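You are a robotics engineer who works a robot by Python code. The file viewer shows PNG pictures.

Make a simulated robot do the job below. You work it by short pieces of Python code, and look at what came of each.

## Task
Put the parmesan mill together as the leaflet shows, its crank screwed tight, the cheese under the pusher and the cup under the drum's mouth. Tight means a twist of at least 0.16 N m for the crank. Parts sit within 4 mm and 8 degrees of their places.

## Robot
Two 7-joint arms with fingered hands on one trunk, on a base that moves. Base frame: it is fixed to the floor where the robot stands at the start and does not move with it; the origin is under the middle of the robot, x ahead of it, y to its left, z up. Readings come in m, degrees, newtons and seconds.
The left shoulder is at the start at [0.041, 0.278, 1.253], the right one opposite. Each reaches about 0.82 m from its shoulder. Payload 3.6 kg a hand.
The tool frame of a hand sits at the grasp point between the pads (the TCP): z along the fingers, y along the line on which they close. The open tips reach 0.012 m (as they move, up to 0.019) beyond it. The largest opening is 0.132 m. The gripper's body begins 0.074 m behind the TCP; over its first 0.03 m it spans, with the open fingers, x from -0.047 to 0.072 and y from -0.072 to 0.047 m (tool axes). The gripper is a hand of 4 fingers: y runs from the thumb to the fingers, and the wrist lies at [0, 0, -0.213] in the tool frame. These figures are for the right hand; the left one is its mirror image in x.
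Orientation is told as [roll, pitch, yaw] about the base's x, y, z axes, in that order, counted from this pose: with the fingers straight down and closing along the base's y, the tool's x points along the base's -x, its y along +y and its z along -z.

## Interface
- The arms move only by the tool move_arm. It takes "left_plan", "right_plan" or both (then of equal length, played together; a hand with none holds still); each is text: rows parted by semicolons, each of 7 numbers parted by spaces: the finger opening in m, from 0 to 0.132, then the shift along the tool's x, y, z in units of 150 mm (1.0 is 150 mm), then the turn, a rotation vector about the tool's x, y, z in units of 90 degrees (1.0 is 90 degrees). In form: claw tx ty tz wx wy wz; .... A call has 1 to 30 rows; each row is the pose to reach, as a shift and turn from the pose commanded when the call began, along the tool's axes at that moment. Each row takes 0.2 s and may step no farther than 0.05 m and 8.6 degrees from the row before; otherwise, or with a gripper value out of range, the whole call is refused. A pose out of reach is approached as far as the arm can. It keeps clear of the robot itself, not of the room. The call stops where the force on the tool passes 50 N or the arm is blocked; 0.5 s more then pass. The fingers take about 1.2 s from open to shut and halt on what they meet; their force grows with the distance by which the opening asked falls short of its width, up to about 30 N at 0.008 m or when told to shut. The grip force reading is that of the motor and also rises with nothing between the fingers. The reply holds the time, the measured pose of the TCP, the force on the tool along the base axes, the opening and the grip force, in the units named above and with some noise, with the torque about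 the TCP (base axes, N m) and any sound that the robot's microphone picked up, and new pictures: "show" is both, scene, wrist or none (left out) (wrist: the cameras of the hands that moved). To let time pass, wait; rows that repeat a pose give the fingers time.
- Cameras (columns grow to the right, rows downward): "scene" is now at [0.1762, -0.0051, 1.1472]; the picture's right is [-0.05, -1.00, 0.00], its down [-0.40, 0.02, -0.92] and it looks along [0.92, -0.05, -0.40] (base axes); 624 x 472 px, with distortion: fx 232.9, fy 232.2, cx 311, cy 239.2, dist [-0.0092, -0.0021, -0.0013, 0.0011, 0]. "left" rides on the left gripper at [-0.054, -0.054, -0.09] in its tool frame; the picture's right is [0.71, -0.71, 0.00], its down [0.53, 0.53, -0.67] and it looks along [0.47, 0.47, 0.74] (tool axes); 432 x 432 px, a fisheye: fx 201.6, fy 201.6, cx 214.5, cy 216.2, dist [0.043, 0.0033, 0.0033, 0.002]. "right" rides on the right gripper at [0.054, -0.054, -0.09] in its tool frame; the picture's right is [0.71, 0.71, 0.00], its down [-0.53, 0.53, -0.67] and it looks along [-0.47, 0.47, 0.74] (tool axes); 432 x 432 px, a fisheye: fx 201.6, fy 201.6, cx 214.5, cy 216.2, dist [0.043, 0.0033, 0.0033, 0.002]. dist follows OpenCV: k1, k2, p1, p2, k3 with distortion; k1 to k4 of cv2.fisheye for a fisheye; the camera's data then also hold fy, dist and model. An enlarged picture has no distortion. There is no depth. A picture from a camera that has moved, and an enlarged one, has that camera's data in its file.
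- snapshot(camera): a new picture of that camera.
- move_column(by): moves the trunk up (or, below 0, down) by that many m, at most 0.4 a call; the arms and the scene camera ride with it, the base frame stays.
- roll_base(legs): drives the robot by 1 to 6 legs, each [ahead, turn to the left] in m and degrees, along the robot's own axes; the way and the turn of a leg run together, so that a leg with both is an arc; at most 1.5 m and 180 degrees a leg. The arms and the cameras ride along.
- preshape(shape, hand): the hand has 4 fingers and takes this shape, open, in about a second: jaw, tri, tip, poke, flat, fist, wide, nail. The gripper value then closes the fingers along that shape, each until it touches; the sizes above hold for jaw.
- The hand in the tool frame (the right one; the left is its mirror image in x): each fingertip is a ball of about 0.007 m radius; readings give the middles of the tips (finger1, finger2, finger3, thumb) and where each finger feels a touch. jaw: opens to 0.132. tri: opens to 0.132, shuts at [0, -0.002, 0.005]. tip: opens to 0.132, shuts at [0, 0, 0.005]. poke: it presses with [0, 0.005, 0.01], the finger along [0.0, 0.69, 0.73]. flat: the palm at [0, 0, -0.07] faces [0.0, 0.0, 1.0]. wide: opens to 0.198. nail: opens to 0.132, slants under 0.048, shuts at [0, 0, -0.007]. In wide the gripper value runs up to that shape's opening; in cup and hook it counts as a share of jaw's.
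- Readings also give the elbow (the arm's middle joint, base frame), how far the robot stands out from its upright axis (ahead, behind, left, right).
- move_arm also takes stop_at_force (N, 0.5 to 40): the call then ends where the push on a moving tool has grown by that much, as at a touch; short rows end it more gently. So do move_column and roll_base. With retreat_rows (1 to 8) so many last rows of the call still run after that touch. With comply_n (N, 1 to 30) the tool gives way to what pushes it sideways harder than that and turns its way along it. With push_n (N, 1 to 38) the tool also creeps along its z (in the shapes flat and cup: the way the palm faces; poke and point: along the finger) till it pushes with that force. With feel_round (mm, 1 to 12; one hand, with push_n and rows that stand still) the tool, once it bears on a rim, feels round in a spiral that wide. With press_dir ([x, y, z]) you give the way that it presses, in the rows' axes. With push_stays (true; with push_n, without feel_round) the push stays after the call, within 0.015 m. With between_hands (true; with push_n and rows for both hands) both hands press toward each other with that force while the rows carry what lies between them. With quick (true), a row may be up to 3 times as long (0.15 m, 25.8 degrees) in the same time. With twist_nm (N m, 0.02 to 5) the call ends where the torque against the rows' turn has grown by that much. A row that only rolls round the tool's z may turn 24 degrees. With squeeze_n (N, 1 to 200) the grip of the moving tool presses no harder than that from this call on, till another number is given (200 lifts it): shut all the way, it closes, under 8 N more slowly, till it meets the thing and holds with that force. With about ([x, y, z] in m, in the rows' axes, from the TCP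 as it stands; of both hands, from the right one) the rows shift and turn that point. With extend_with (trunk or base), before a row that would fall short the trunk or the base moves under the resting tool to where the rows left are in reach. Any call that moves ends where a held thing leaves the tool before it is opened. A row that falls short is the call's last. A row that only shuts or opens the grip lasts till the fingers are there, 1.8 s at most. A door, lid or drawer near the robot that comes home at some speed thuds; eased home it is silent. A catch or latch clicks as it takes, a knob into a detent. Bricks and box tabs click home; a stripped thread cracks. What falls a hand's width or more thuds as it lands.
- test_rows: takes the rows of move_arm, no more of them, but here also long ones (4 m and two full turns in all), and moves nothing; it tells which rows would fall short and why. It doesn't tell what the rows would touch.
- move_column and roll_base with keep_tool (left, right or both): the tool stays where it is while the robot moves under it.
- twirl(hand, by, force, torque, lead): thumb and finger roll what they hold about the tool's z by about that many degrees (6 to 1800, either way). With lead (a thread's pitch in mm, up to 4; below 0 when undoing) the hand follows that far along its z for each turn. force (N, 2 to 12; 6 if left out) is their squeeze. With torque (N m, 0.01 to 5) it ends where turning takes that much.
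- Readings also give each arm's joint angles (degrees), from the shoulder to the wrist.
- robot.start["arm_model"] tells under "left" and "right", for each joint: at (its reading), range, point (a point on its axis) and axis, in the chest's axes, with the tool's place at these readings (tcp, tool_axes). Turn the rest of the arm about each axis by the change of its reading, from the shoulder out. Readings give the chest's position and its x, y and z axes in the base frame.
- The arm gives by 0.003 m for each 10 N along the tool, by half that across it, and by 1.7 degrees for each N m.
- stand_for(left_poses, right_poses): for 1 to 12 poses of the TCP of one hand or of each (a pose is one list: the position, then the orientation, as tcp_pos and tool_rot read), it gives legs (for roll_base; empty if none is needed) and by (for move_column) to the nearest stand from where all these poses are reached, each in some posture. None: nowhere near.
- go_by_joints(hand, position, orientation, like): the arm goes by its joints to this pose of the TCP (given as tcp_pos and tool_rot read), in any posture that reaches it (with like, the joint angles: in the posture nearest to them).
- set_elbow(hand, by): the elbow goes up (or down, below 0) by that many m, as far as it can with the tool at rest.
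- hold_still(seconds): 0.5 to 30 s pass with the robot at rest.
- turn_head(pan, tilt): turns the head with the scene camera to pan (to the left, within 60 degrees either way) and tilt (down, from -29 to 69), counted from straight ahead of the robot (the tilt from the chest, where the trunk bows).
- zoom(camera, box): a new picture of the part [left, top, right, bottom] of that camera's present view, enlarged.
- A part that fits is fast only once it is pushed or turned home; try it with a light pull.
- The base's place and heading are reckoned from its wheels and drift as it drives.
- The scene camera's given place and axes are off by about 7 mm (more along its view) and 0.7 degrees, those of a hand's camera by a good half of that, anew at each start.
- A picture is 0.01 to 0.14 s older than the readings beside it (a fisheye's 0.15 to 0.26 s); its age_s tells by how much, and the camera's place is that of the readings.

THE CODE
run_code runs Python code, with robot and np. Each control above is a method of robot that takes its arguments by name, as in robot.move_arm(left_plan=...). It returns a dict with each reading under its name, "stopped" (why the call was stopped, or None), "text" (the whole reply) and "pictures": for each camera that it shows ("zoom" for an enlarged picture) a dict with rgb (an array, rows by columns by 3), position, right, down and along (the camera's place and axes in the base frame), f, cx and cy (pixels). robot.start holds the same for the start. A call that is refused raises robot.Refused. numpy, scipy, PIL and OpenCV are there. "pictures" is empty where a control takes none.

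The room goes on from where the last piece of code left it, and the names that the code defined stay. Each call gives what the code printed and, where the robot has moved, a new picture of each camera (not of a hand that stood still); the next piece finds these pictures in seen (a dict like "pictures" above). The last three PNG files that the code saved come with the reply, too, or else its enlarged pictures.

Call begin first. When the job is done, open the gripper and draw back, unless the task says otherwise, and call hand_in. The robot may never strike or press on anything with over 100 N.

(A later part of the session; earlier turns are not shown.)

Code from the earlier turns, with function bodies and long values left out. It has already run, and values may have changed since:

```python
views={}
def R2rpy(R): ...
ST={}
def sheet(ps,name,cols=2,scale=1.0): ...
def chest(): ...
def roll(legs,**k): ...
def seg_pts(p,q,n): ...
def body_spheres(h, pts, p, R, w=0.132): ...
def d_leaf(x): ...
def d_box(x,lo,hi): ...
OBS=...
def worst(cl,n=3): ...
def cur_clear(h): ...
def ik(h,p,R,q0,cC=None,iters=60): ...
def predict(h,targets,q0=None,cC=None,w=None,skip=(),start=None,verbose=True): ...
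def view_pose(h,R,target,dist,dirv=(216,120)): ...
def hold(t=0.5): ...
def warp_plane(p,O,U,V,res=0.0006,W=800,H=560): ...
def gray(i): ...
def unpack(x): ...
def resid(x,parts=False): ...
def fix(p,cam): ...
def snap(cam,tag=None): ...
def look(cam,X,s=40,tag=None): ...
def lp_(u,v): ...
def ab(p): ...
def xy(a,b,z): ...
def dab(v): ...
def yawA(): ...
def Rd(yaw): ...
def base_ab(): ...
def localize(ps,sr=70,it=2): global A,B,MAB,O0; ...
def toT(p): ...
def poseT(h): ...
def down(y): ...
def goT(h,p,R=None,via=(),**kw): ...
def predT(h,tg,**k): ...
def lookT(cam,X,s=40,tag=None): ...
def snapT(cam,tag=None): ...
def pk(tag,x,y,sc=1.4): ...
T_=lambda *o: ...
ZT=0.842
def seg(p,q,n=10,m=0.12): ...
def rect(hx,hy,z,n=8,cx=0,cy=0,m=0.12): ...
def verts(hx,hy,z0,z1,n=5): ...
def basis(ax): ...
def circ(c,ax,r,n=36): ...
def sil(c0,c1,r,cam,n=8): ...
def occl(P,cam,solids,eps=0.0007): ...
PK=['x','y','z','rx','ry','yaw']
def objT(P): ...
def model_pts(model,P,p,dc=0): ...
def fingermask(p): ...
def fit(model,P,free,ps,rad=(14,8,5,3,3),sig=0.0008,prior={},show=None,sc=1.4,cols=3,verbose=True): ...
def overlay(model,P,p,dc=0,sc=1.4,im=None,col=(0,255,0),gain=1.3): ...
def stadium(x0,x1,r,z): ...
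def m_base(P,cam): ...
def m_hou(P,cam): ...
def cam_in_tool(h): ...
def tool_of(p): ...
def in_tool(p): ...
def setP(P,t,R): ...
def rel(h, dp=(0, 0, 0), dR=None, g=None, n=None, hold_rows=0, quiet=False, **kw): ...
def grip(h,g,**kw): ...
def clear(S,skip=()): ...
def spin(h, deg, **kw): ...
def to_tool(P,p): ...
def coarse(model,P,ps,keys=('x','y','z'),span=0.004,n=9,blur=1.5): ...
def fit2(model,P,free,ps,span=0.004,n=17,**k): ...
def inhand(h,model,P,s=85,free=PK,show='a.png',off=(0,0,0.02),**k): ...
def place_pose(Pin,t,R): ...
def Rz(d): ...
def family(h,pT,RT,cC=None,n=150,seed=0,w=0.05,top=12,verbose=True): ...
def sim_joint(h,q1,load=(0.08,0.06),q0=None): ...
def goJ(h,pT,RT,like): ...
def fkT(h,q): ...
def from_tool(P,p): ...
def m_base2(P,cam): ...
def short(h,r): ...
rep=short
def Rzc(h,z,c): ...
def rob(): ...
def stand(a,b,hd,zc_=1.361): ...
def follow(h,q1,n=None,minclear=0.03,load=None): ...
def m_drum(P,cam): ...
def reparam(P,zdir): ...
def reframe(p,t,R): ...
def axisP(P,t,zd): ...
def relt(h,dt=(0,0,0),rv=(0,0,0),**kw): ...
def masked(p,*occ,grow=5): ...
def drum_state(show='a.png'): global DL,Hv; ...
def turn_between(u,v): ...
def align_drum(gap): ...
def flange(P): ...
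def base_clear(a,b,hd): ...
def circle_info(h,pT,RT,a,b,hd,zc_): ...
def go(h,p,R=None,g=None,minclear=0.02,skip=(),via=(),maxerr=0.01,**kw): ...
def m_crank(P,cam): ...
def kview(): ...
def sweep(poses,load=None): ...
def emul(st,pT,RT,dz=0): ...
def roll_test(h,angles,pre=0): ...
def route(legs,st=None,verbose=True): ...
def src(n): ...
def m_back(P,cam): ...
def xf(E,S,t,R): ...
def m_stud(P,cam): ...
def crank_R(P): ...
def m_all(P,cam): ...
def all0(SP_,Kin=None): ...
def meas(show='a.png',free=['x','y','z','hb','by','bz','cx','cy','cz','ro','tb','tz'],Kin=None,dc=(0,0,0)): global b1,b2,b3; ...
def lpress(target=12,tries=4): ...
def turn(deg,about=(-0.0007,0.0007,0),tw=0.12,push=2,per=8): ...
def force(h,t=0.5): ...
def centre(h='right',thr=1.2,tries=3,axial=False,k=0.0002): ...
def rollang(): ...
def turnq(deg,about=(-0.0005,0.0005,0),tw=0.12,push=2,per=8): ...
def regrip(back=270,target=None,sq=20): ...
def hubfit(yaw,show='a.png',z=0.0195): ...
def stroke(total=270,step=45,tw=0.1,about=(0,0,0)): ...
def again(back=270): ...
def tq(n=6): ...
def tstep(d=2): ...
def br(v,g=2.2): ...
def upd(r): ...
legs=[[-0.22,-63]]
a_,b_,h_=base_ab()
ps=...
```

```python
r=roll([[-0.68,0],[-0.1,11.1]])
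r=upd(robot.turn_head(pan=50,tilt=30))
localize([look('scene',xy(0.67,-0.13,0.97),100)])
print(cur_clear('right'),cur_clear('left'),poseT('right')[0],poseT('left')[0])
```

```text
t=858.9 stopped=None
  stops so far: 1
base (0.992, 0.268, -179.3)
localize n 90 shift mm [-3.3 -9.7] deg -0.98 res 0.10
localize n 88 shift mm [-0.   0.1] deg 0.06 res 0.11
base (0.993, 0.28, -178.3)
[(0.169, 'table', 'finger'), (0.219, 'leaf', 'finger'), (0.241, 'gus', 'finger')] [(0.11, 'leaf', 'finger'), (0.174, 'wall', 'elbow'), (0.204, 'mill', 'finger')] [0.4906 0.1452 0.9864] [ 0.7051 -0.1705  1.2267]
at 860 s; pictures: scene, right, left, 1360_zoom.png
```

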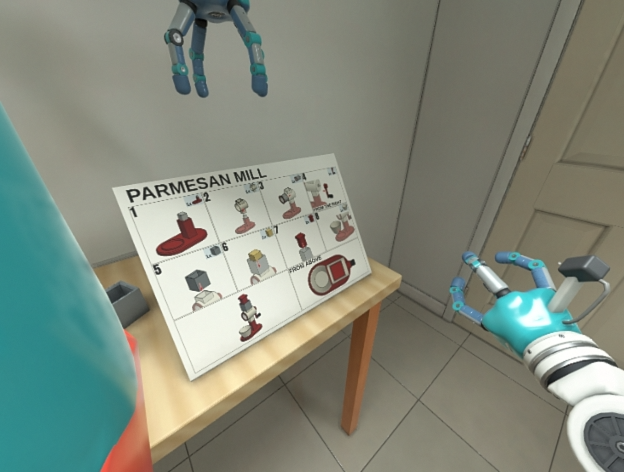

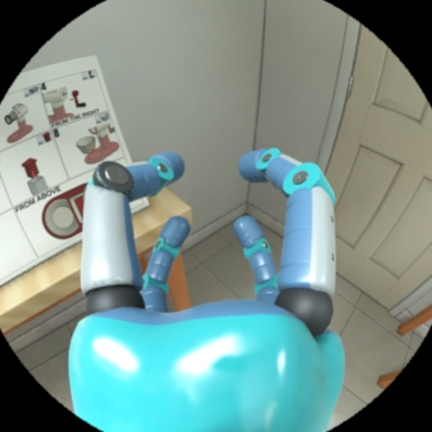

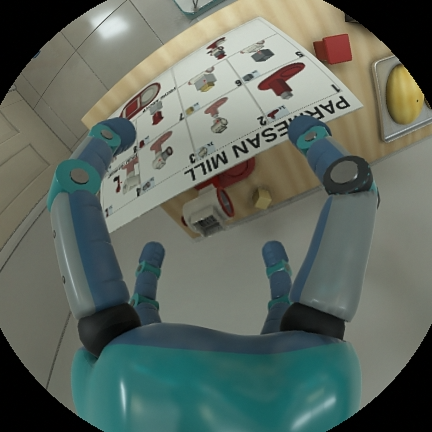

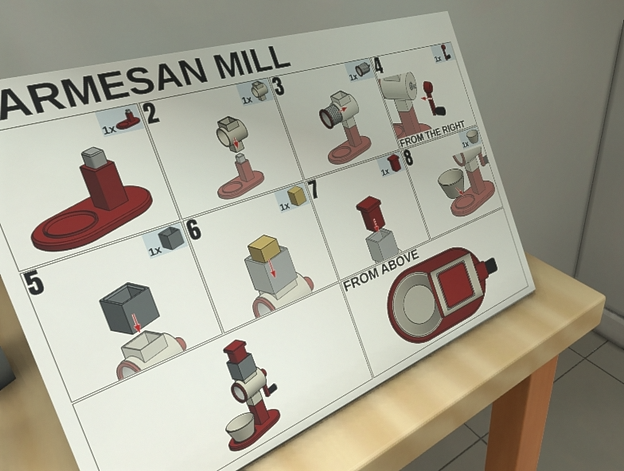

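```python
ps=[robot.zoom(camera='scene',box=b)['pictures']['zoom'] for b in ([150,255,240,323],[225,238,305,298],[280,222,350,275],[205,285,295,353],[295,245,375,305],[305,198,375,251])]
sheet(ps,'a.png',3)
hold(0.5)
```

```text
at 860 s; pictures: scene, a.png
```

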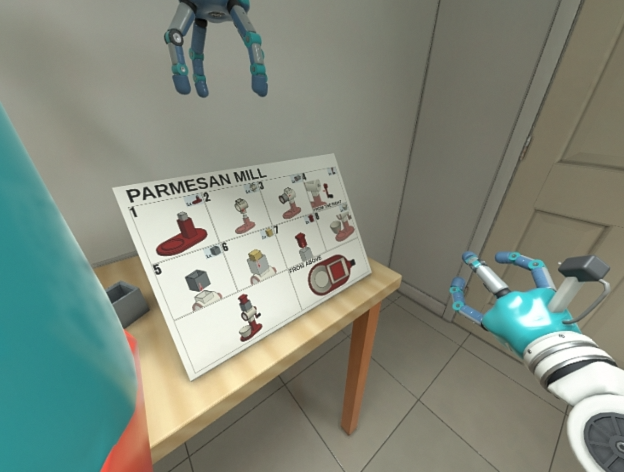

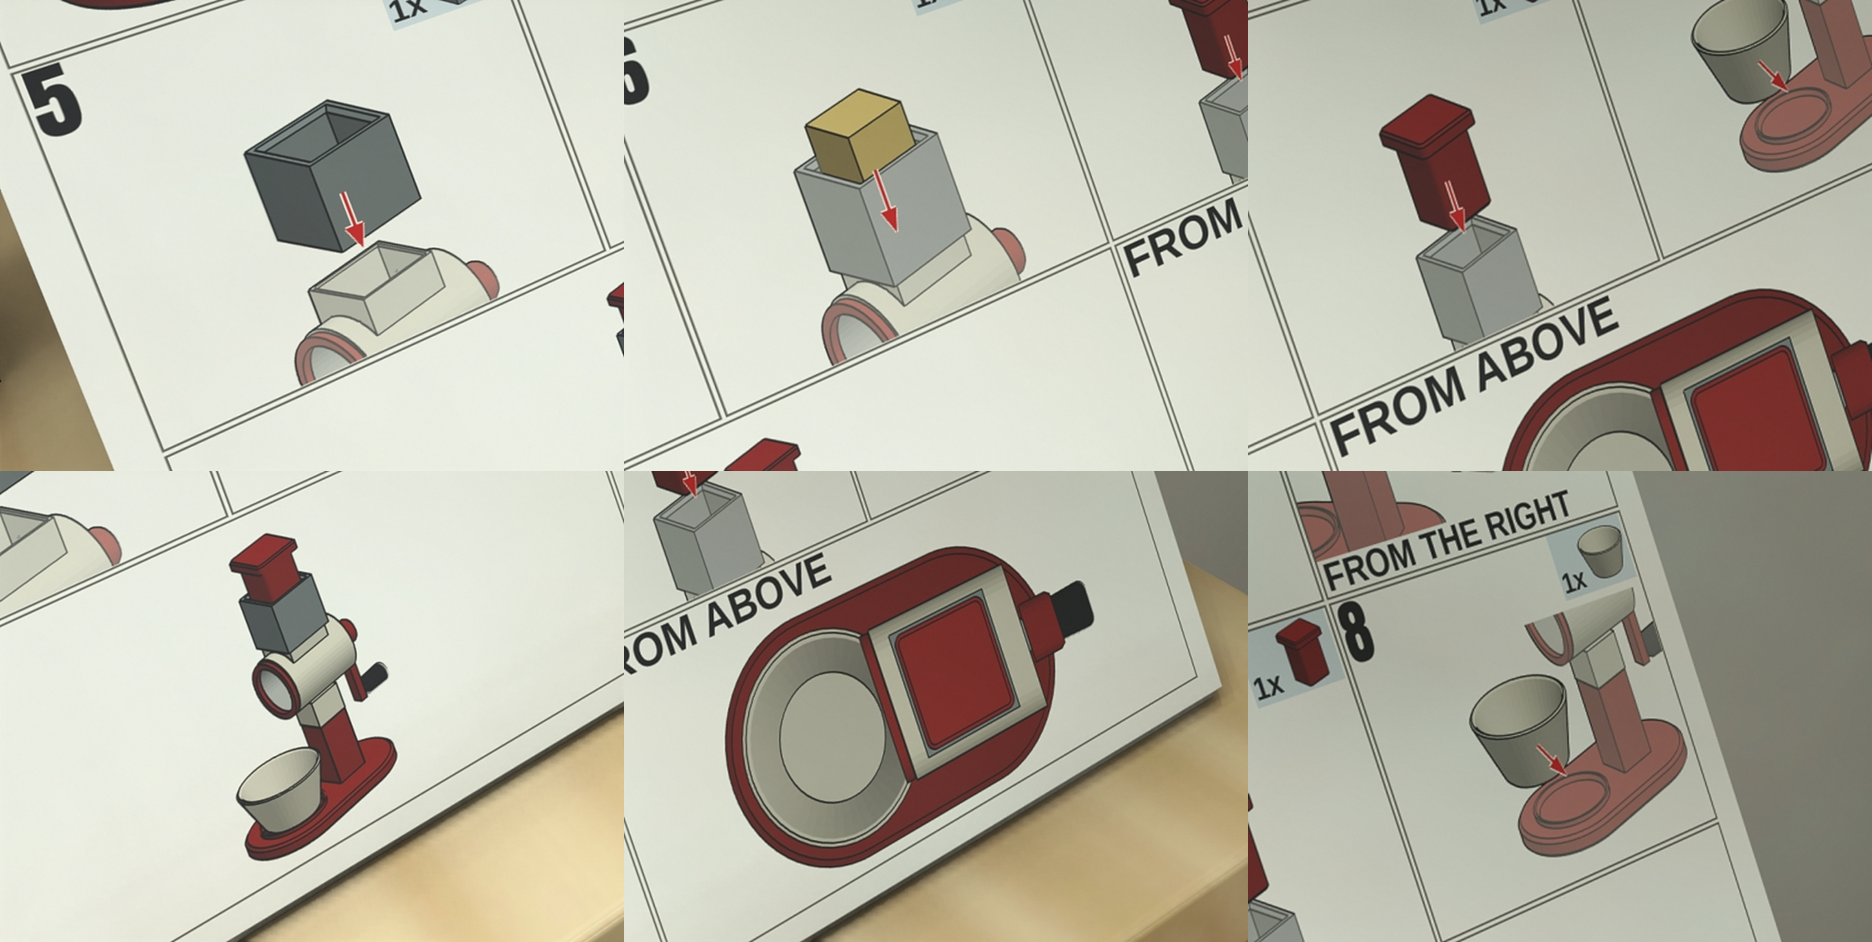

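```python
T4={'hop':(0.941,-0.281,0.885),'push':(0.970,-0.186,0.905),'cheese':(0.695,-0.47,0.865),'mill':(0.594,-0.338,1.075),'millhi':(0.594,-0.338,1.2)}
for st in [(0.993,0.28,181.7),(0.95,0.28,181.7),(0.95,0.24,180),(0.9,0.24,180)]:
    for zc_ in (1.305,1.36):
        print(st,zc_,{k:round(circle_info('left',v,down(0),*st,zc_)[0],3) for k,v in T4.items()})
print(ST['left_joint angles'],R2rpy(poseT('left')[1]))
for k in T4:
    print(k); family('left',T4[k],down(90),cC=stand(0.95,0.24,180,1.305),w=0.08,top=4,n=80)
```

```text
(0.993, 0.28, 181.7) 1.305 {'hop': np.float64(0.36), 'push': np.float64(0.275), 'cheese': np.float64(0.594), 'mill': np.float64(0.502), 'millhi': np.float64(0.51)}
(0.993, 0.28, 181.7) 1.36 {'hop': np.float64(0.396), 'push': np.float64(0.318), 'cheese': np.float64(0.618), 'mill': np.float64(0.509), 'millhi': np.float64(0.503)}
(0.95, 0.28, 181.7) 1.305 {'hop': np.float64(0.359), 'push': np.float64(0.28), 'cheese': np.float64(0.575), 'mill': np.float64(0.472), 'millhi': np.float64(0.48)}
(0.95, 0.28, 181.7) 1.36 {'hop': np.float64(0.396), 'push': np.float64(0.322), 'cheese': np.float64(0.601), 'mill': np.float64(0.478), 'millhi': np.float64(0.472)}
(0.95, 0.24, 180) 1.305 {'hop': np.float64(0.33), 'push': np.float64(0.257), 'cheese': np.float64(0.541), 'mill': np.float64(0.438), 'millhi': np.float64(0.447)}
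(0.95, 0.24, 180) 1.36 {'hop': np.float64(0.37), 'push': np.float64(0.302), 'cheese': np.float64(0.567), 'mill': np.float64(0.446), 'millhi': np.float64(0.439)}
(0.9, 0.24, 180) 1.305 {'hop': np.float64(0.338), 'push': np.float64(0.273), 'cheese': np.float64(0.523), 'mill': np.float64(0.404), 'millhi': np.float64(0.413)}
(0.9, 0.24, 180) 1.36 {'hop': np.float64(0.377), 'push': np.float64(0.316), 'cheese': np.float64(0.55), 'mill': np.float64(0.412), 'millhi': np.float64(0.404)}
[61.7, 112.7, -48.3, 124.5, 114.4, -90.3, 44.8] [  0.2     0.    104.164]
hop
margin 21 [149. 113. 119. 120.  -5. -18.  91.] elbow [ 0.937 -0.342  1.381] [(-0.006, 'hopper', 'finger'), (0.003, 'pusher', 'knuckle')]
margin 17 [-48.  11.  42. 127.  40. -96. -37.] elbow [ 1.162 -0.094  1.092] [(-0.006, 'hopper', 'finger'), (0.003, 'pusher', 'knuckle')]
margin 17 [-38. 108. -52. 127.  -0. -19.  91.] elbow [ 0.94  -0.347  1.38 ] [(-0.006, 'hopper', 'finger'), (0.003, 'pusher', 'knuckle')]
margin 17 [  21.  109. -115.  127.   -9.  -19.   97.] elbow [ 0.928 -0.347  1.379] [(-0.006, 'hopper', 'finger'), (0.003, 'pusher', 'knuckle')]
push
margin 8 [158. 117. 103. 136. -13. -39.  96.] elbow [ 0.948 -0.343  1.36 ] [(-0.001, 'hopper', 'finger'), (0.002, 'pusher', 'finger')]
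margin 7 [131. 118. 129. 137. -12. -38.  89.] elbow [ 0.966 -0.341  1.362] [(-0.001, 'hopper', 'finger'), (0.002, 'pusher', 'finger')]
margin 1 [-59.  -4.  34. 143.  32. -95. -38.] elbow [1.189 0.003 1.12 ] [(-0.001, 'hopper', 'finger'), (0.002, 'pusher', 'finger')]
margin 1 [ 39.  -6. 145. 143. 159. 109.  36.] elbow [ 0.75  -0.012  1.048] [(-0.001, 'hopper', 'finger'), (0.002, 'pusher', 'finger')]
cheese
margin 57 [ 12.  85. -56.  65. 107. -48. -26.] elbow [ 0.882 -0.349  1.262] [(0.009, 'table', 'finger'), (0.01, 'wall', 'knuckle')]
margin 54 [ -3.  76. -23.  64.  88. -61. -24.] elbow [ 0.913 -0.343  1.219] [(0.009, 'table', 'finger'), (0.01, 'wall', 'knuckle')]
margin 48 [ 21.  87. -71.  65. 116. -44. -28.] elbow [ 0.867 -0.349  1.276] [(0.009, 'table', 'finger'), (0.01, 'wall', 'knuckle')]
margin 47 [ -6.  69.  -9.  64.  77. -68. -25.] elbow [ 0.924 -0.334  1.191] [(0.009, 'table', 'finger'), (0.01, 'wall', 'knuckle')]
mill
margin 44 [ 58. 103. -77.  98. 103. -69.   7.] elbow [ 0.866 -0.341  1.386] [(0.021, 'mill', 'finger'), (0.051, 'stud', 'finger')]
margin 44 [  79.  103. -100.   98.  104.  -66.    6.] elbow [ 0.861 -0.338  1.399] [(0.021, 'mill', 'finger'), (0.051, 'stud', 'finger')]
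margin 43 [ 42. 102. -58.  97. 101. -72.   7.] elbow [ 0.87  -0.345  1.374] [(0.021, 'mill', 'finger'), (0.051, 'stud', 'finger')]
margin 41 [ 30. 100. -44.  97.  99. -74.   8.] elbow [ 0.874 -0.347  1.361] [(0.021, 'mill', 'finger'), (0.051, 'stud', 'finger')]
millhi
margin 28 [ 100.  107. -102.   96.  107.  -87.    5.] elbow [ 0.883 -0.334  1.42 ] [(0.11, 'leaf', 'finger'), (0.134, 'wall', 'elbow')]
margin 27 [ 88. 107. -89.  96. 107. -88.   5.] elbow [ 0.883 -0.335  1.417] [(0.11, 'leaf', 'finger'), (0.133, 'wall', 'elbow')]
margin 26 [ 66. 107. -66.  95. 107. -89.   5.] elbow [ 0.883 -0.337  1.41 ] [(0.11, 'leaf', 'finger'), (0.131, 'wall', 'elbow')]
margin 26 [-26. 121.  15.  90. 120. -79.  -0.] elbow [ 0.879 -0.312  1.456] [(0.11, 'leaf', 'finger'), (0.142, 'wall', 'knuckle')]
at 860 s; pictures: none, as the robot has not moved
```

```python
for st in [(1.06,0.282,181.7,1.36)]:
    for k in ('hop','push','mill','millhi'):
        print(st,k); family('left',T4[k],down(90),cC=stand(*st),w=0.08,top=6,n=120)
for t in ('o1','o2','o3','o4','u3','u4'): print(t,views[t]['position'].round(3),views[t]['cam'])
sheet([views[t] for t in ('o1','o2','o3','o4','u3','u4')],'a.png',3)
hold(0.5)
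```

```text
(1.06, 0.282, 181.7, 1.36) hop
margin 37 [-28.  88. -31. 107.  65. -36.  19.] elbow [ 1.101 -0.31   1.337] [(-0.006, 'hopper', 'finger'), (0.003, 'pusher', 'knuckle')]
margin 36 [  4.  96. -72. 108.  62. -24.  32.] elbow [ 1.043 -0.314  1.367] [(-0.006, 'hopper', 'finger'), (0.003, 'pusher', 'knuckle')]
margin 36 [  33.   96. -107.  108.   54.  -17.   44.] elbow [ 1.007 -0.312  1.378] [(-0.006, 'hopper', 'finger'), (0.003, 'pusher', 'knuckle')]
margin 36 [ 16.  96. -87. 108.  59. -21.  36.] elbow [ 1.028 -0.314  1.372] [(-0.006, 'hopper', 'finger'), (0.003, 'pusher', 'knuckle')]
margin 33 [  38.   95. -114.  108. -128.   16. -133.] elbow [ 1.    -0.311  1.38 ] [(-0.006, 'hopper', 'finger'), (0.003, 'pusher', 'knuckle')]
margin 32 [-34.  36.  20. 107.  44. -83. -17.] elbow [ 1.206 -0.178  1.152] [(-0.006, 'hopper', 'finger'), (0.003, 'pusher', 'knuckle')]
(1.06, 0.282, 181.7, 1.36) push
margin 18 [-46.  55.  -0. 126.  43. -69.  15.] elbow [ 1.227 -0.235  1.242] [(-0.001, 'hopper', 'finger'), (0.002, 'pusher', 'finger')]
margin 18 [-45.  42.   7. 126.  40. -78.   4.] elbow [ 1.248 -0.188  1.199] [(-0.001, 'hopper', 'finger'), (0.002, 'pusher', 'finger')]
margin 18 [ -44.   69.  -10.  126. -136.   59. -153.] elbow [ 1.189 -0.274  1.285] [(-0.001, 'hopper', 'finger'), (0.002, 'pusher', 'finger')]
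margin 18 [-44.  72. -12. 126.  44. -56.  30.] elbow [ 1.179 -0.281  1.294] [(-0.001, 'hopper', 'finger'), (0.002, 'pusher', 'finger')]
margin 18 [-43.  30.  14. 126.  36. -87.  -7.] elbow [ 1.252 -0.136  1.158] [(-0.001, 'hopper', 'finger'), (0.002, 'pusher', 'finger')]
margin 18 [-38.  16.  23. 126.  29. -95. -20.] elbow [ 1.237 -0.074  1.117] [(-0.001, 'hopper', 'finger'), (0.002, 'pusher', 'finger')]
(1.06, 0.282, 181.7, 1.36) mill
margin 47 [  73.   74. -100.   54.  116.  -67.  -12.] elbow [ 0.852 -0.255  1.389] [(0.021, 'mill', 'finger'), (0.051, 'stud', 'finger')]
margin 42 [ 63.  74. -80.  54. 103. -73. -10.] elbow [ 0.862 -0.262  1.365] [(0.021, 'mill', 'finger'), (0.051, 'stud', 'finger')]
margin 37 [ 57.  73. -66.  54.  95. -78.  -9.] elbow [ 0.867 -0.264  1.347] [(0.021, 'mill', 'finger'), (0.051, 'stud', 'finger')]
margin 32 [ 78.  24. 111.  54.  96.  83. 113.] elbow [ 0.734 -0.088  1.326] [(0.021, 'mill', 'finger'), (0.051, 'stud', 'finger')]
margin 32 [ 50.  70. -51.  54.  86. -83.  -9.] elbow [ 0.871 -0.264  1.325] [(0.021, 'mill', 'finger'), (0.051, 'stud', 'finger')]
margin 32 [ 78.  24. 111.  54. -84. -83. -67.] elbow [ 0.734 -0.088  1.326] [(0.021, 'mill', 'finger'), (0.051, 'stud', 'finger')]
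(1.06, 0.282, 181.7, 1.36) millhi
margin 34 [  89.   80. -102.   57.  114.  -81.  -11.] elbow [ 0.869 -0.257  1.449] [(0.11, 'leaf', 'finger'), (0.142, 'wall', 'knuckle')]
margin 32 [  95.   79. -115.   57.  121.  -77.  -13.] elbow [ 0.865 -0.249  1.463] [(0.11, 'leaf', 'finger'), (0.142, 'wall', 'knuckle')]
margin 30 [ 81.  80. -88.  57. 107. -85. -10.] elbow [ 0.873 -0.262  1.432] [(0.11, 'leaf', 'finger'), (0.142, 'wall', 'knuckle')]
margin 29 [ 97.  29. 118.  57.  75.  85. 113.] elbow [ 0.733 -0.085  1.43 ] [(0.11, 'leaf', 'finger'), (0.142, 'wall', 'knuckle')]
margin 28 [  95.   29.  115.   57. -102.  -87.  -67.] elbow [ 0.731 -0.083  1.423] [(0.11, 'leaf', 'finger'), (0.142, 'wall', 'knuckle')]
margin 23 [ 68.  79. -63.  57.  95. -92.  -8.] elbow [ 0.875 -0.268  1.4  ] [(0.11, 'leaf', 'finger'), (0.142, 'wall', 'knuckle')]
o1 [ 0.912 -0.409  1.146] left
o2 [ 0.727 -0.39   1.087] left
o3 [ 0.863 -0.284  1.126] left
o4 [1.005 0.04  1.231] scene
u3 [ 0.863 -0.284  1.126] left
u4 [1.005 0.04  1.231] scene
at 861 s; pictures: scene, a.png
```

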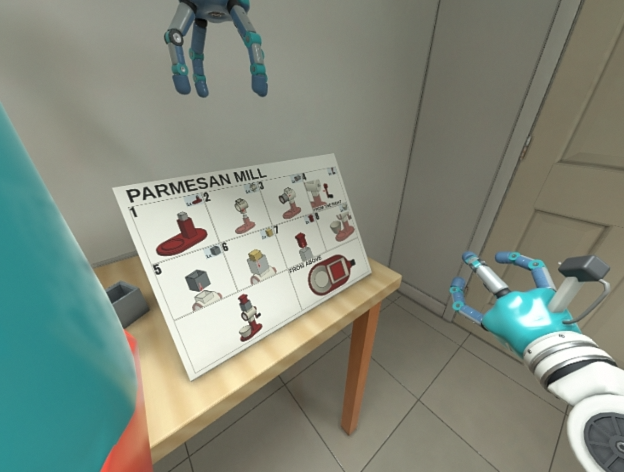

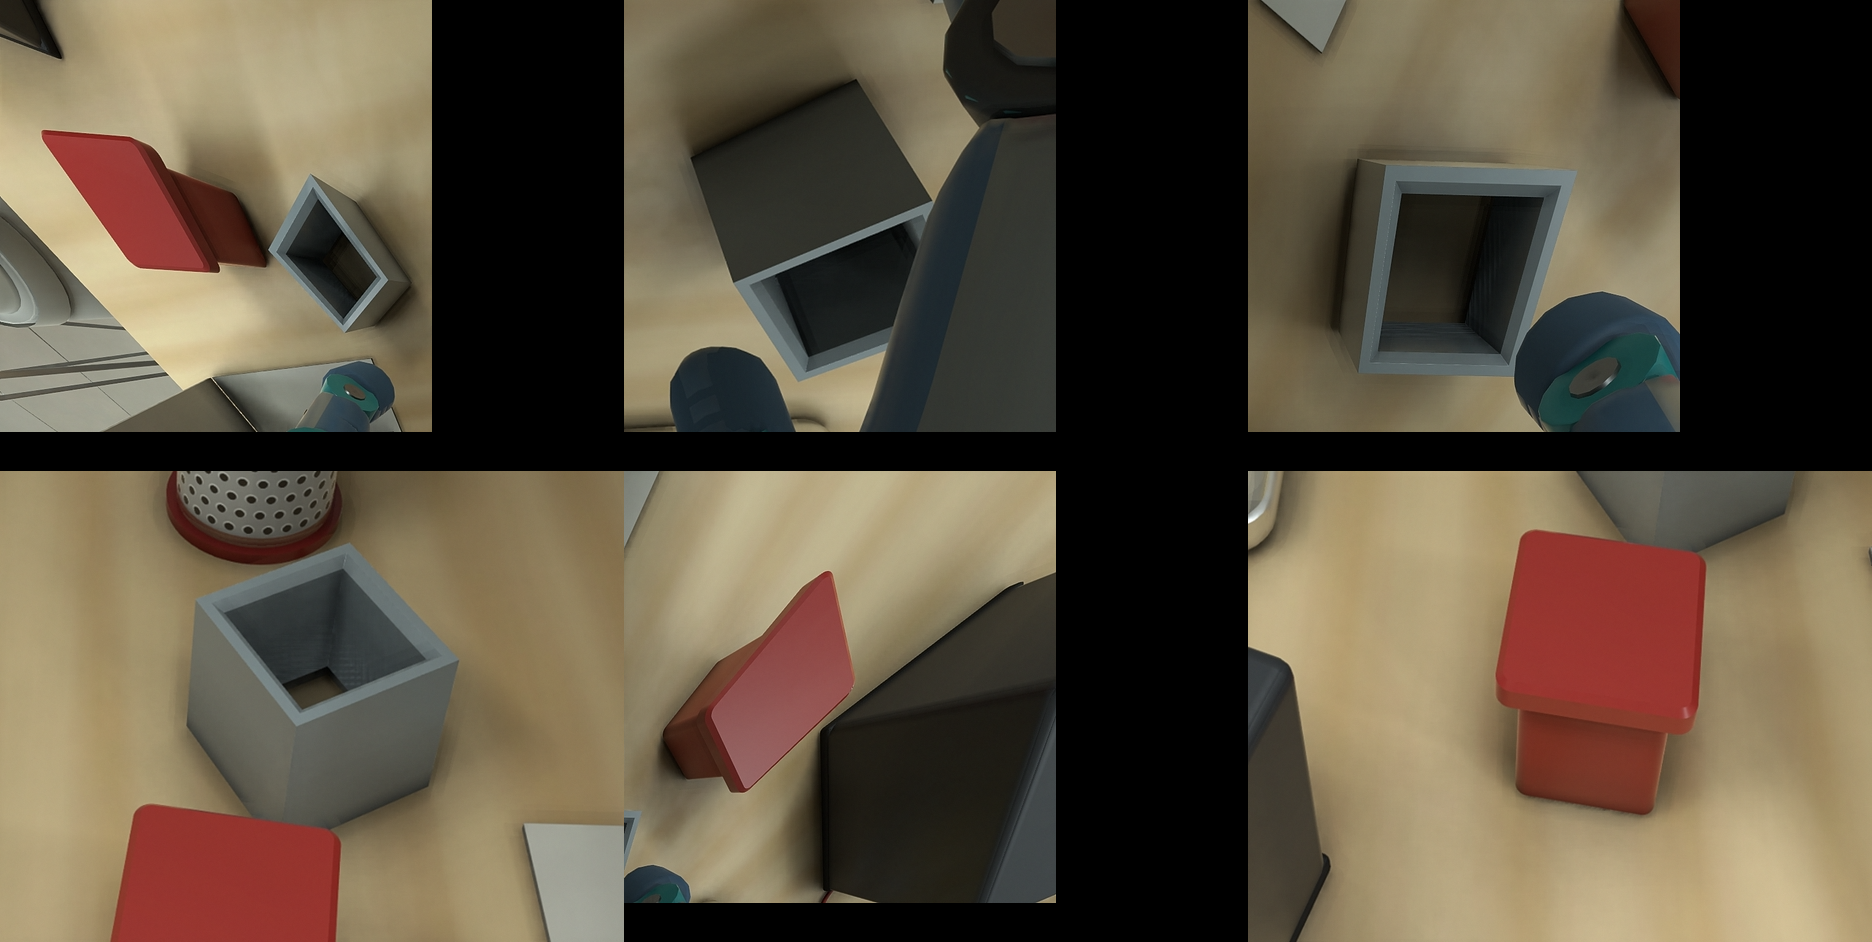

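```python
r=roll([[-0.065,0]])
r=upd(robot.move_column(by=0.055)); print(chest()[0],poseT('left')[0],poseT('right')[0])
localize([look('scene',xy(0.67,-0.13,0.97),100)])
goT('left',(0.96,-0.31,1.17),down(119),g=0.12,via=[((0.85,-0.28,1.22),down(110))])
goT('left',(0.95,-0.30,1.0),down(119))
hold(0.5)
h1=lookT('left',(0.941,-0.281,0.875),50,'h1'); p1=lookT('left',(0.97,-0.186,0.89),60,'p1')
sheet([h1,p1],'a.png',2)
```

```text
t=862.5 stopped=None
  stops so far: 1
base (1.053, 0.279, -178.0)
[0.7873 0.7041 1.3568] [ 0.7709 -0.1697  1.2803] [0.5554 0.1455 1.0405]
localize n 90 shift mm [0.1 0.1] deg -0.04 res 0.12
localize n 90 shift mm [0.  0.1] deg 0.00 res 0.11
base (1.053, 0.279, -178.0)
   EXTRA {'left hand out of reach, approached as far as the arm can': 'row 8 (row 8: joint 2 at its end (1 is at the shoulder); short by 0.011 m and 1.0 degrees)'}
left at [ 0.951  -0.3083  1.1743] err 0.0101 rot err 0.7 F [-0.4 -0.1 -0.4] w 0.1185 q [ 55. 147. -91. 128. 112. -56.  12.] elbow [ 1.18 -0.21  1.54] [(0.076, 'leaf', 'finger'), (0.164, 'wall', 'finger')]  {'left hand out of reach, approached as far as the arm can': 'row 8 (row 8: joint 2 at its end (1 is at the shoulder); short by 0.011 m and 1.0 degrees)'}
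left at [ 0.9485 -0.2986  0.9992] err 0.0022 rot err 0.1 F [0.6 0.8 0. ] w 0.1185 q [  43.  119. -109.  122.   82.  -25.   39.] elbow [ 1.07 -0.29  1.47] [(0.058, 'leaf', 'wrist'), (0.07, 'pusher', 'finger')]
at 869 s; pictures: scene, right, left, a.png
```

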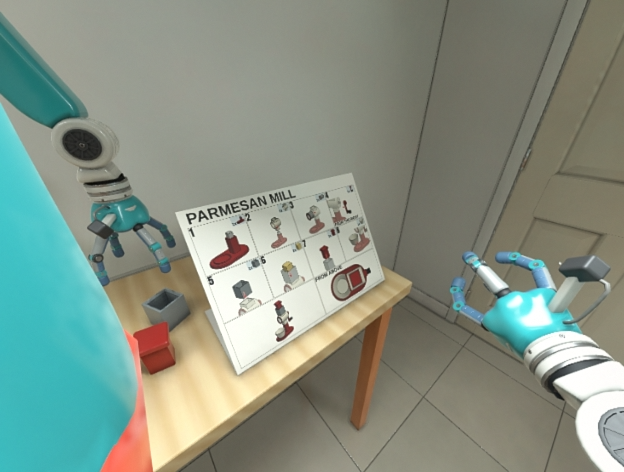

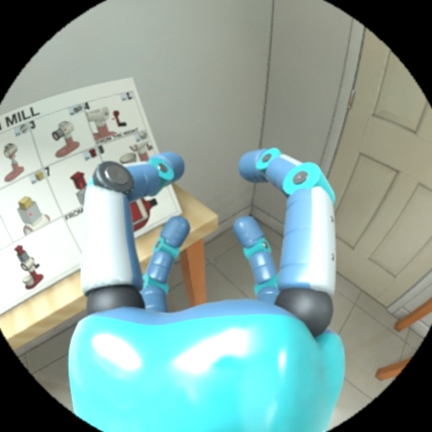

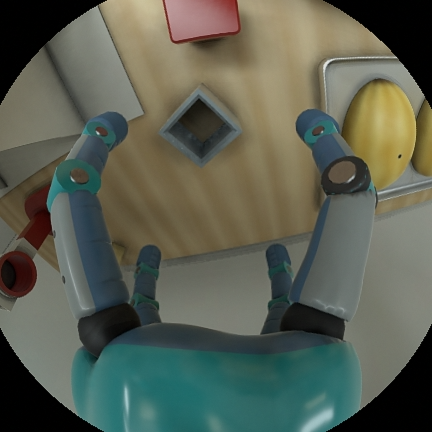

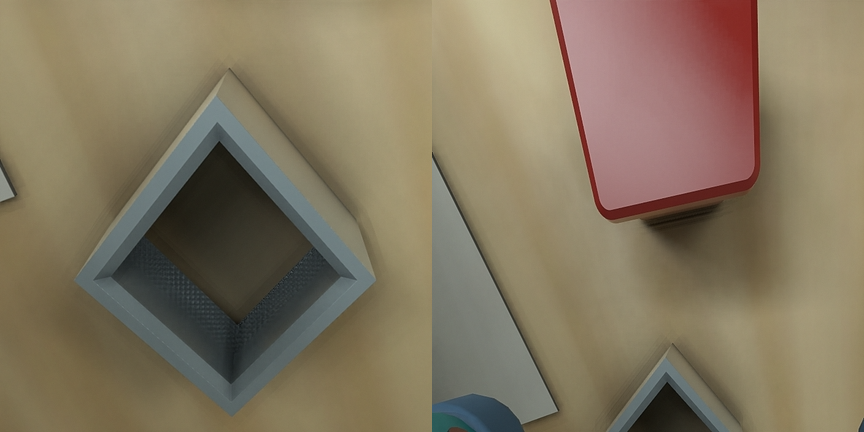

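```python
def m_hop(P,cam):
    a,b=P['wx']/2,P['wy']/2; H=P['H']
    E=rect(a,b,H)+rect(a-P['rim'],b-P['rim'],H)+rect(a-P['wall'],b-P['wall'],H-P['cd'])+verts(a,b,0,H)+rect(a,b,0)
    w=P['wall']
    S=[('box',(-a,-b,0),(a,-b+w,H-P['cd'])),('box',(-a,b-w,0),(a,b,H-P['cd'])),('box',(-a,-b,0),(-a+w,b,H-P['cd'])),('box',(a-w,-b,0),(a,b,H-P['cd']))]
    r=P['rim']
    S+=[('box',(-a,-b,0),(a,-b+r,H)),('box',(-a,b-r,0),(a,b,H)),('box',(-a,-b,0),(-a+r,b,H)),('box',(a-r,-b,0),(a,b,H))]
    return E,S
h2=lookT('scene',(0.941,-0.281,0.87),28,'h2')
HP=dict(x=0.941,y=-0.281,z=ZT,yaw=29.,rx=0.,ry=0.,wx=0.057,wy=0.057,H=0.054,rim=0.0035,wall=0.0065,cd=0.004)
HP=fit2(m_hop,HP,['x','y','yaw','wx','wy','H','rim','wall','cd'],[h1,h2,views['o3'],views['o4']],sig=0.0015,show='a.png',sc=1.3,cols=2)
hold(0.5)
```

```text
x=0.9393(0.0008) y=-0.2816(0.0009) yaw=28.54(0.10) wx=0.0574(0.0002) wy=0.0574(0.0002) H=0.0565(0.0002) rim=0.0036(0.0001) wall=0.0066(0.0001) cd=0.0030(0.0001)
 n [127, 75, 107, 73] view shifts mm [[-1.6, 0.5, 0.4], [-0.3, -0.4, 0.8], [1.9, 1.2, 0.3], [0.0, -1.4, 0.7]]
at 869 s; pictures: scene, a.png
```

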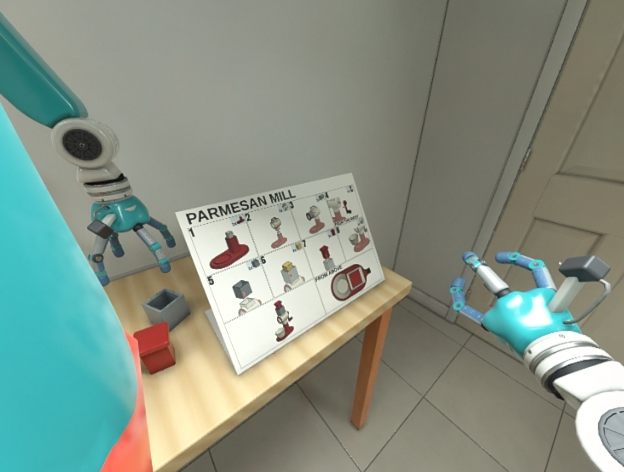

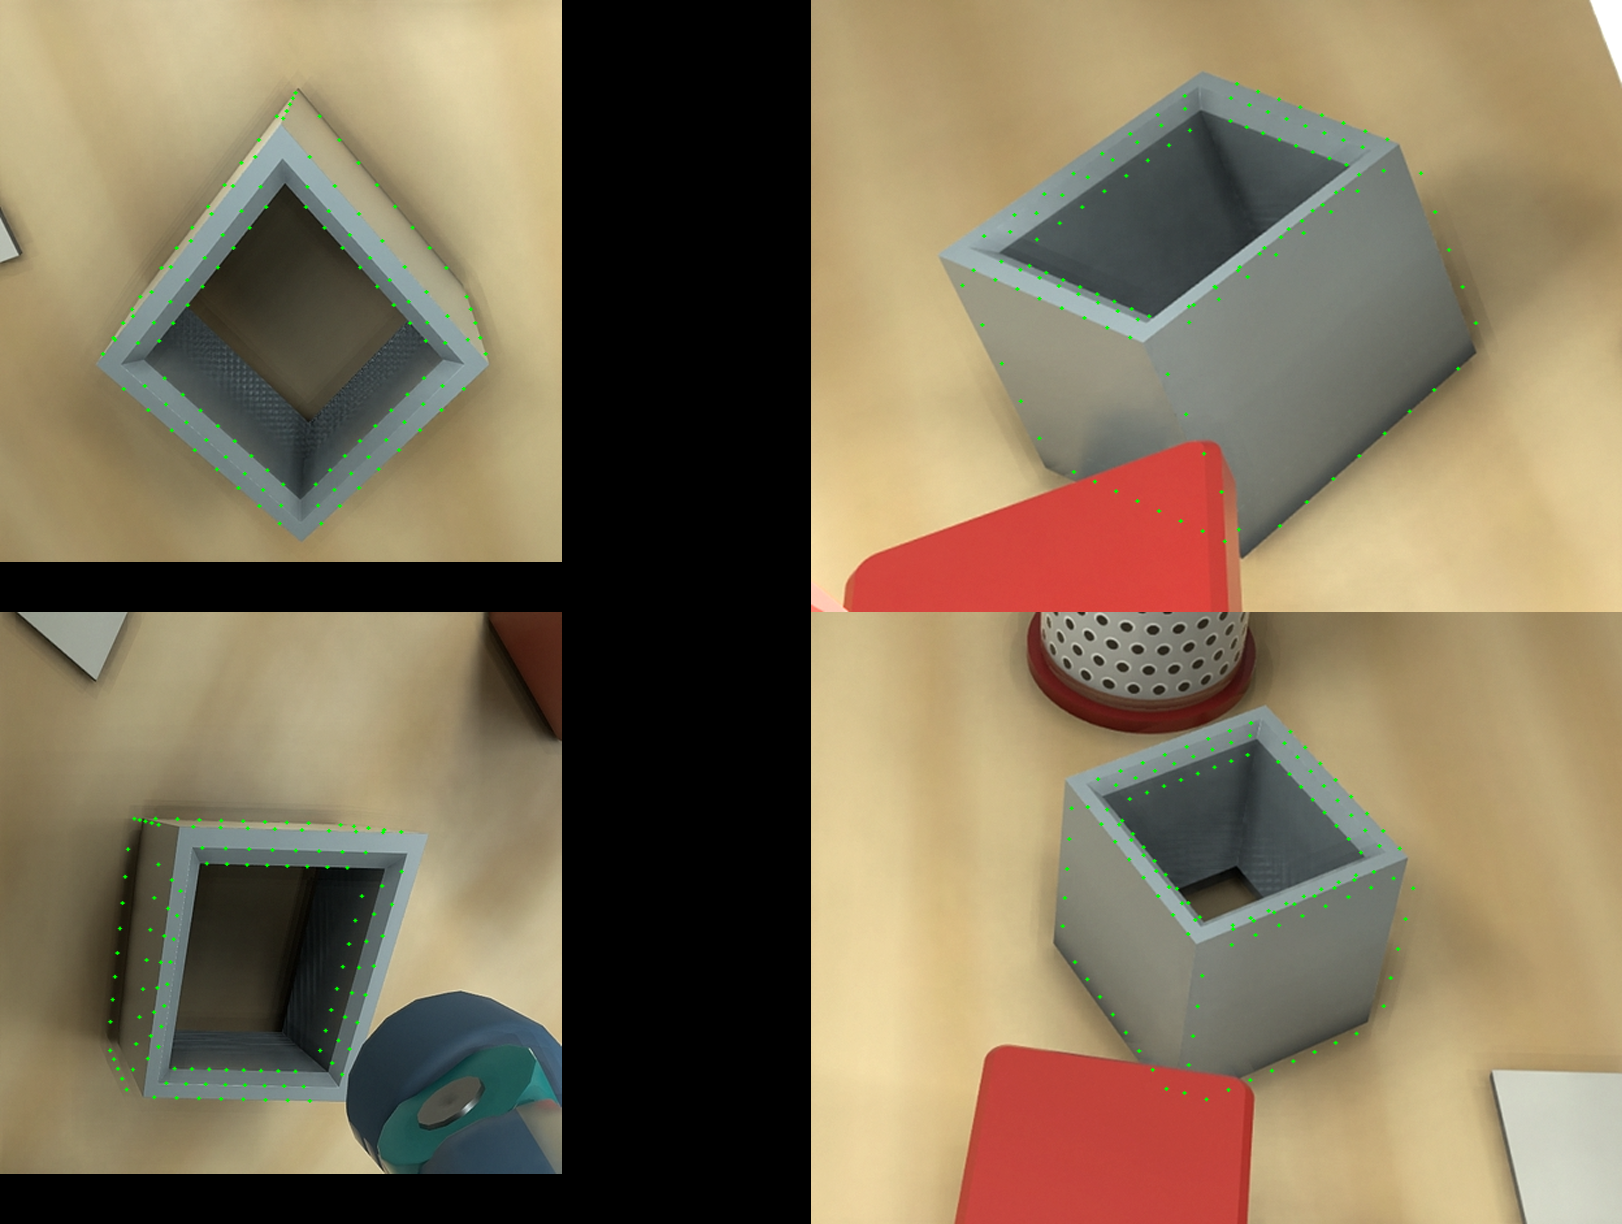

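```python
def fitv(model,P,free,vs,span=0.006,keys='xy',**k):
    out=[]
    for v in vs:
        Q=fit2(model,P,list(keys),[v],span=span,n=25,sig=1e-5,verbose=False,rad=(4,3,2))
        d=objT(Q)[0]-objT(P)[0]; print('  view offset mm',(d*1e3).round(1))
        w=dict(v); w['position']=v['position']-d; out.append(w)
    k.setdefault('rad',(5,4,3,2,2))
    return fit(model,P,free,out,**k)
HP['x']=0.941
HP=fitv(m_hop,HP,['x','y','yaw','wx','wy','H','rim','wall','cd'],[h1,h2,views['o3'],views['o4']],sig=0.0015,show='a.png',sc=1.1,cols=2)
hold(0.5)
```

```text
view offset mm [-0.1 -0.5  0. ]
  view offset mm [ 0.3 -1.7  0. ]
  view offset mm [-0.4  0.5  0. ]
  view offset mm [ 0.2 -1.1  0. ]
x=0.9410(0.0008) y=-0.2815(0.0009) yaw=28.56(0.09) wx=0.0572(0.0001) wy=0.0572(0.0002) H=0.0567(0.0002) rim=0.0036(0.0001) wall=0.0066(0.0001) cd=0.0030(0.0001)
 n [127, 107, 126, 107] view shifts mm [[-0.0, 0.1, 0.1], [-0.0, 0.2, 0.3], [0.1, 0.1, -0.1], [-0.1, -0.4, -0.3]]
at 870 s; pictures: scene, a.png
```

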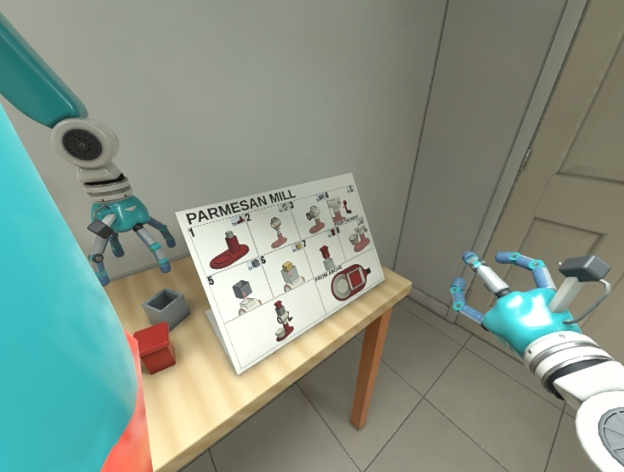

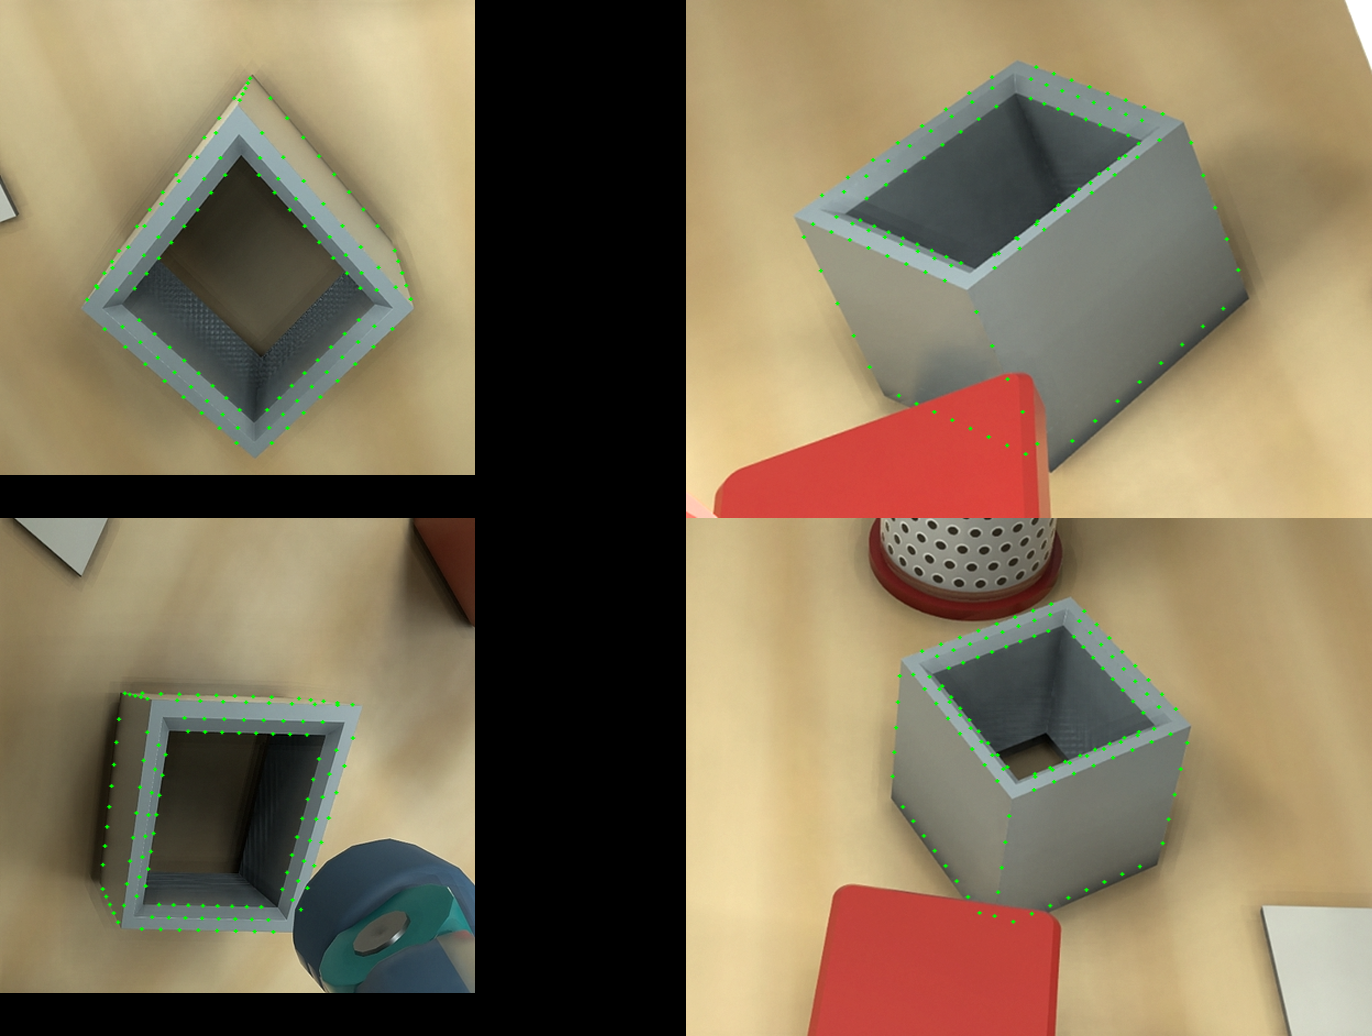

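```python
goT('left',(0.941,-0.282,0.93),down(118.6),g=0.085,minclear=0.005)
hold(0.5)
h3=lookT('left',(0.941,-0.281,0.875),85,'h3')
Q=fit2(m_hop,HP,['x','y','z','yaw'],[h3],sig=1e-5,show='a.png',sc=1.3,cols=1)
print(poseT('left')[0],R2rpy(poseT('left')[1]))
```

```text
left at [ 0.9396 -0.2841  0.9297] err 0.0026 rot err 0.3 F [ 0.2 -1.  -0.6] w 0.0837 q [  39.  105. -110.  116.   62.  -20.   62.] elbow [ 1.02 -0.31  1.42] [(0.018, 'pusher', 'finger'), (0.02, 'hopper', 'finger')]  
x=0.9402(0.0001) y=-0.2823(0.0001) z=0.8435(0.0003) yaw=28.54(0.19)
 n [116] view shifts mm [[0.0, -0.0, -0.0]]
[ 0.9397 -0.284   0.9296] [ -0.2      0.     118.4028]
at 872 s; pictures: scene, left, a.png
```

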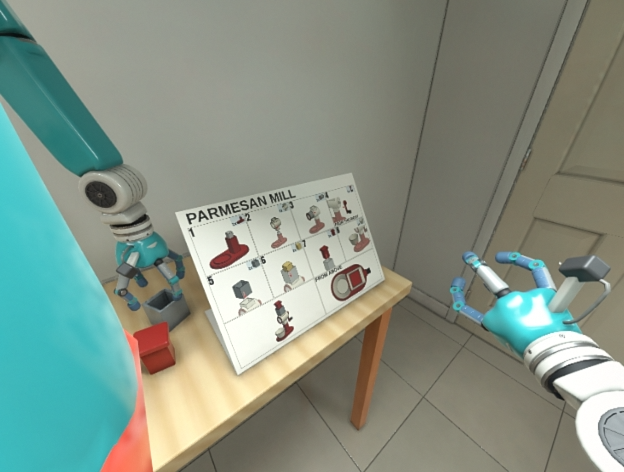

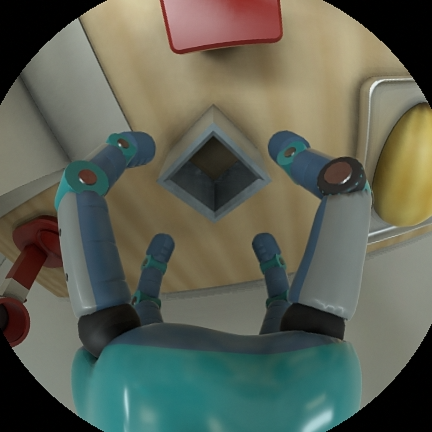

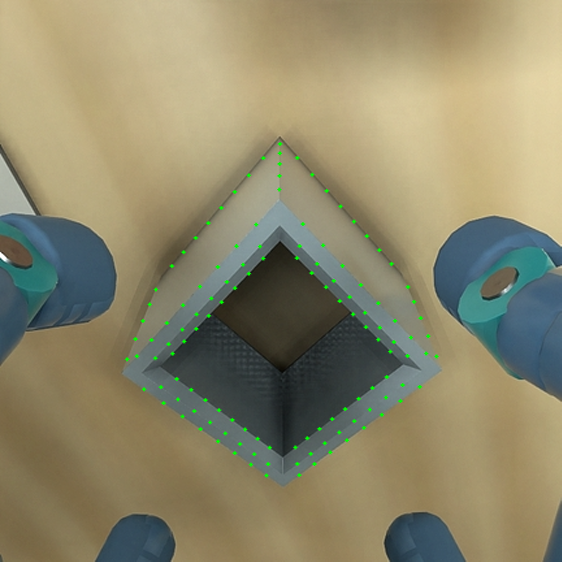

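```python
r=rel('left',(0.0005,0.0017,-0.02),g=0.078,n=3)
r=rel('left',(0,0,-0.023),n=6,stop_at_force=3)
assert not r['stopped']
r=grip('left',0.04,squeeze_n=20); print(r['left_fingertips'],r.get('left_touch'))
r=rel('left',(0,0,0.035),n=5)
hold(0.5); rep('left',ST|{'stopped':None})
v=lookT('left',poseT('left')[0]+[0,0,-0.01],95,'h4')
HI=fit2(m_hop,to_tool(dict(Q,z=Q['z']+0.035),v),PK,[in_tool(v)],sig=1e-5,show='a.png',sc=1.6,cols=1)
```

```text
left [ 0.9411 -0.2821  0.9104] rpy [ -0.2  -0.1 118.4] F [-0.7  0.4  1.3] T [-0.01  0.04 -0.03] w 0.0762 gf 0.2  
left [ 0.9427 -0.2826  0.8876] rpy [ -0.2   0.  118.4] F [ 0.4  0.  -0.3] T [ 0.02 -0.01  0.02] w 0.0766 gf 0.0  
left [ 0.9428 -0.2827  0.8874] rpy [ -0.2   0.  118.4] F [-0.3 -0.1  0. ] T [-0.03  0.   -0.01] w 0.0512 gf 19.9  
[[-0.0329, 0.0001, 0.005], [0.0006, 0.0331, 0.0055], [0.0324, -0.0009, 0.005], [-0.0001, -0.0311, 0.0056]] [[-0.0286, -0.0004, 0.0046], [0.0002, 0.0294, 0.0048], [0.028, 0.0005, 0.0052], [-0.0005, -0.0277, 0.0049]]
left [ 0.9417 -0.2815  0.9214] rpy [ -0.2   0.  118.4] F [ 0.6 -0.7 -0.4] T [ 0.01 -0.    0.02] w 0.0513 gf 19.6  
left [ 0.9415 -0.2817  0.9212] rpy [ -0.2   0.  118.4] F [-0.1  0.1 -0.5] T [ 0.   -0.01 -0.01] w 0.0513 gf 20.1  {'the right forearm leant on something, up to 17 N': '', 'left hand out of reach, approached as far as the arm can': 'row 8 (row 8: joint 2 at its end (1 is at the shoulder); short by 0.011 m and 1.0 degrees)', 'right hand out of reach, approached as far as the arm can': "row 1 (row 1: the arm would meet the robot's body; short by 0.024 m and 4.0 degrees)", 'heard': 'snap', 'left_still pressing with': 8}
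x=-0.0003(0.0002) y=0.0004(0.0002) z=0.0437(0.0002) rx=180.23(0.19) ry=0.08(0.20) yaw=-90.21(0.19)
 n [106] view shifts mm [[0.0, 0.0, -0.0]]
at 878 s; pictures: scene, left, a.png
```

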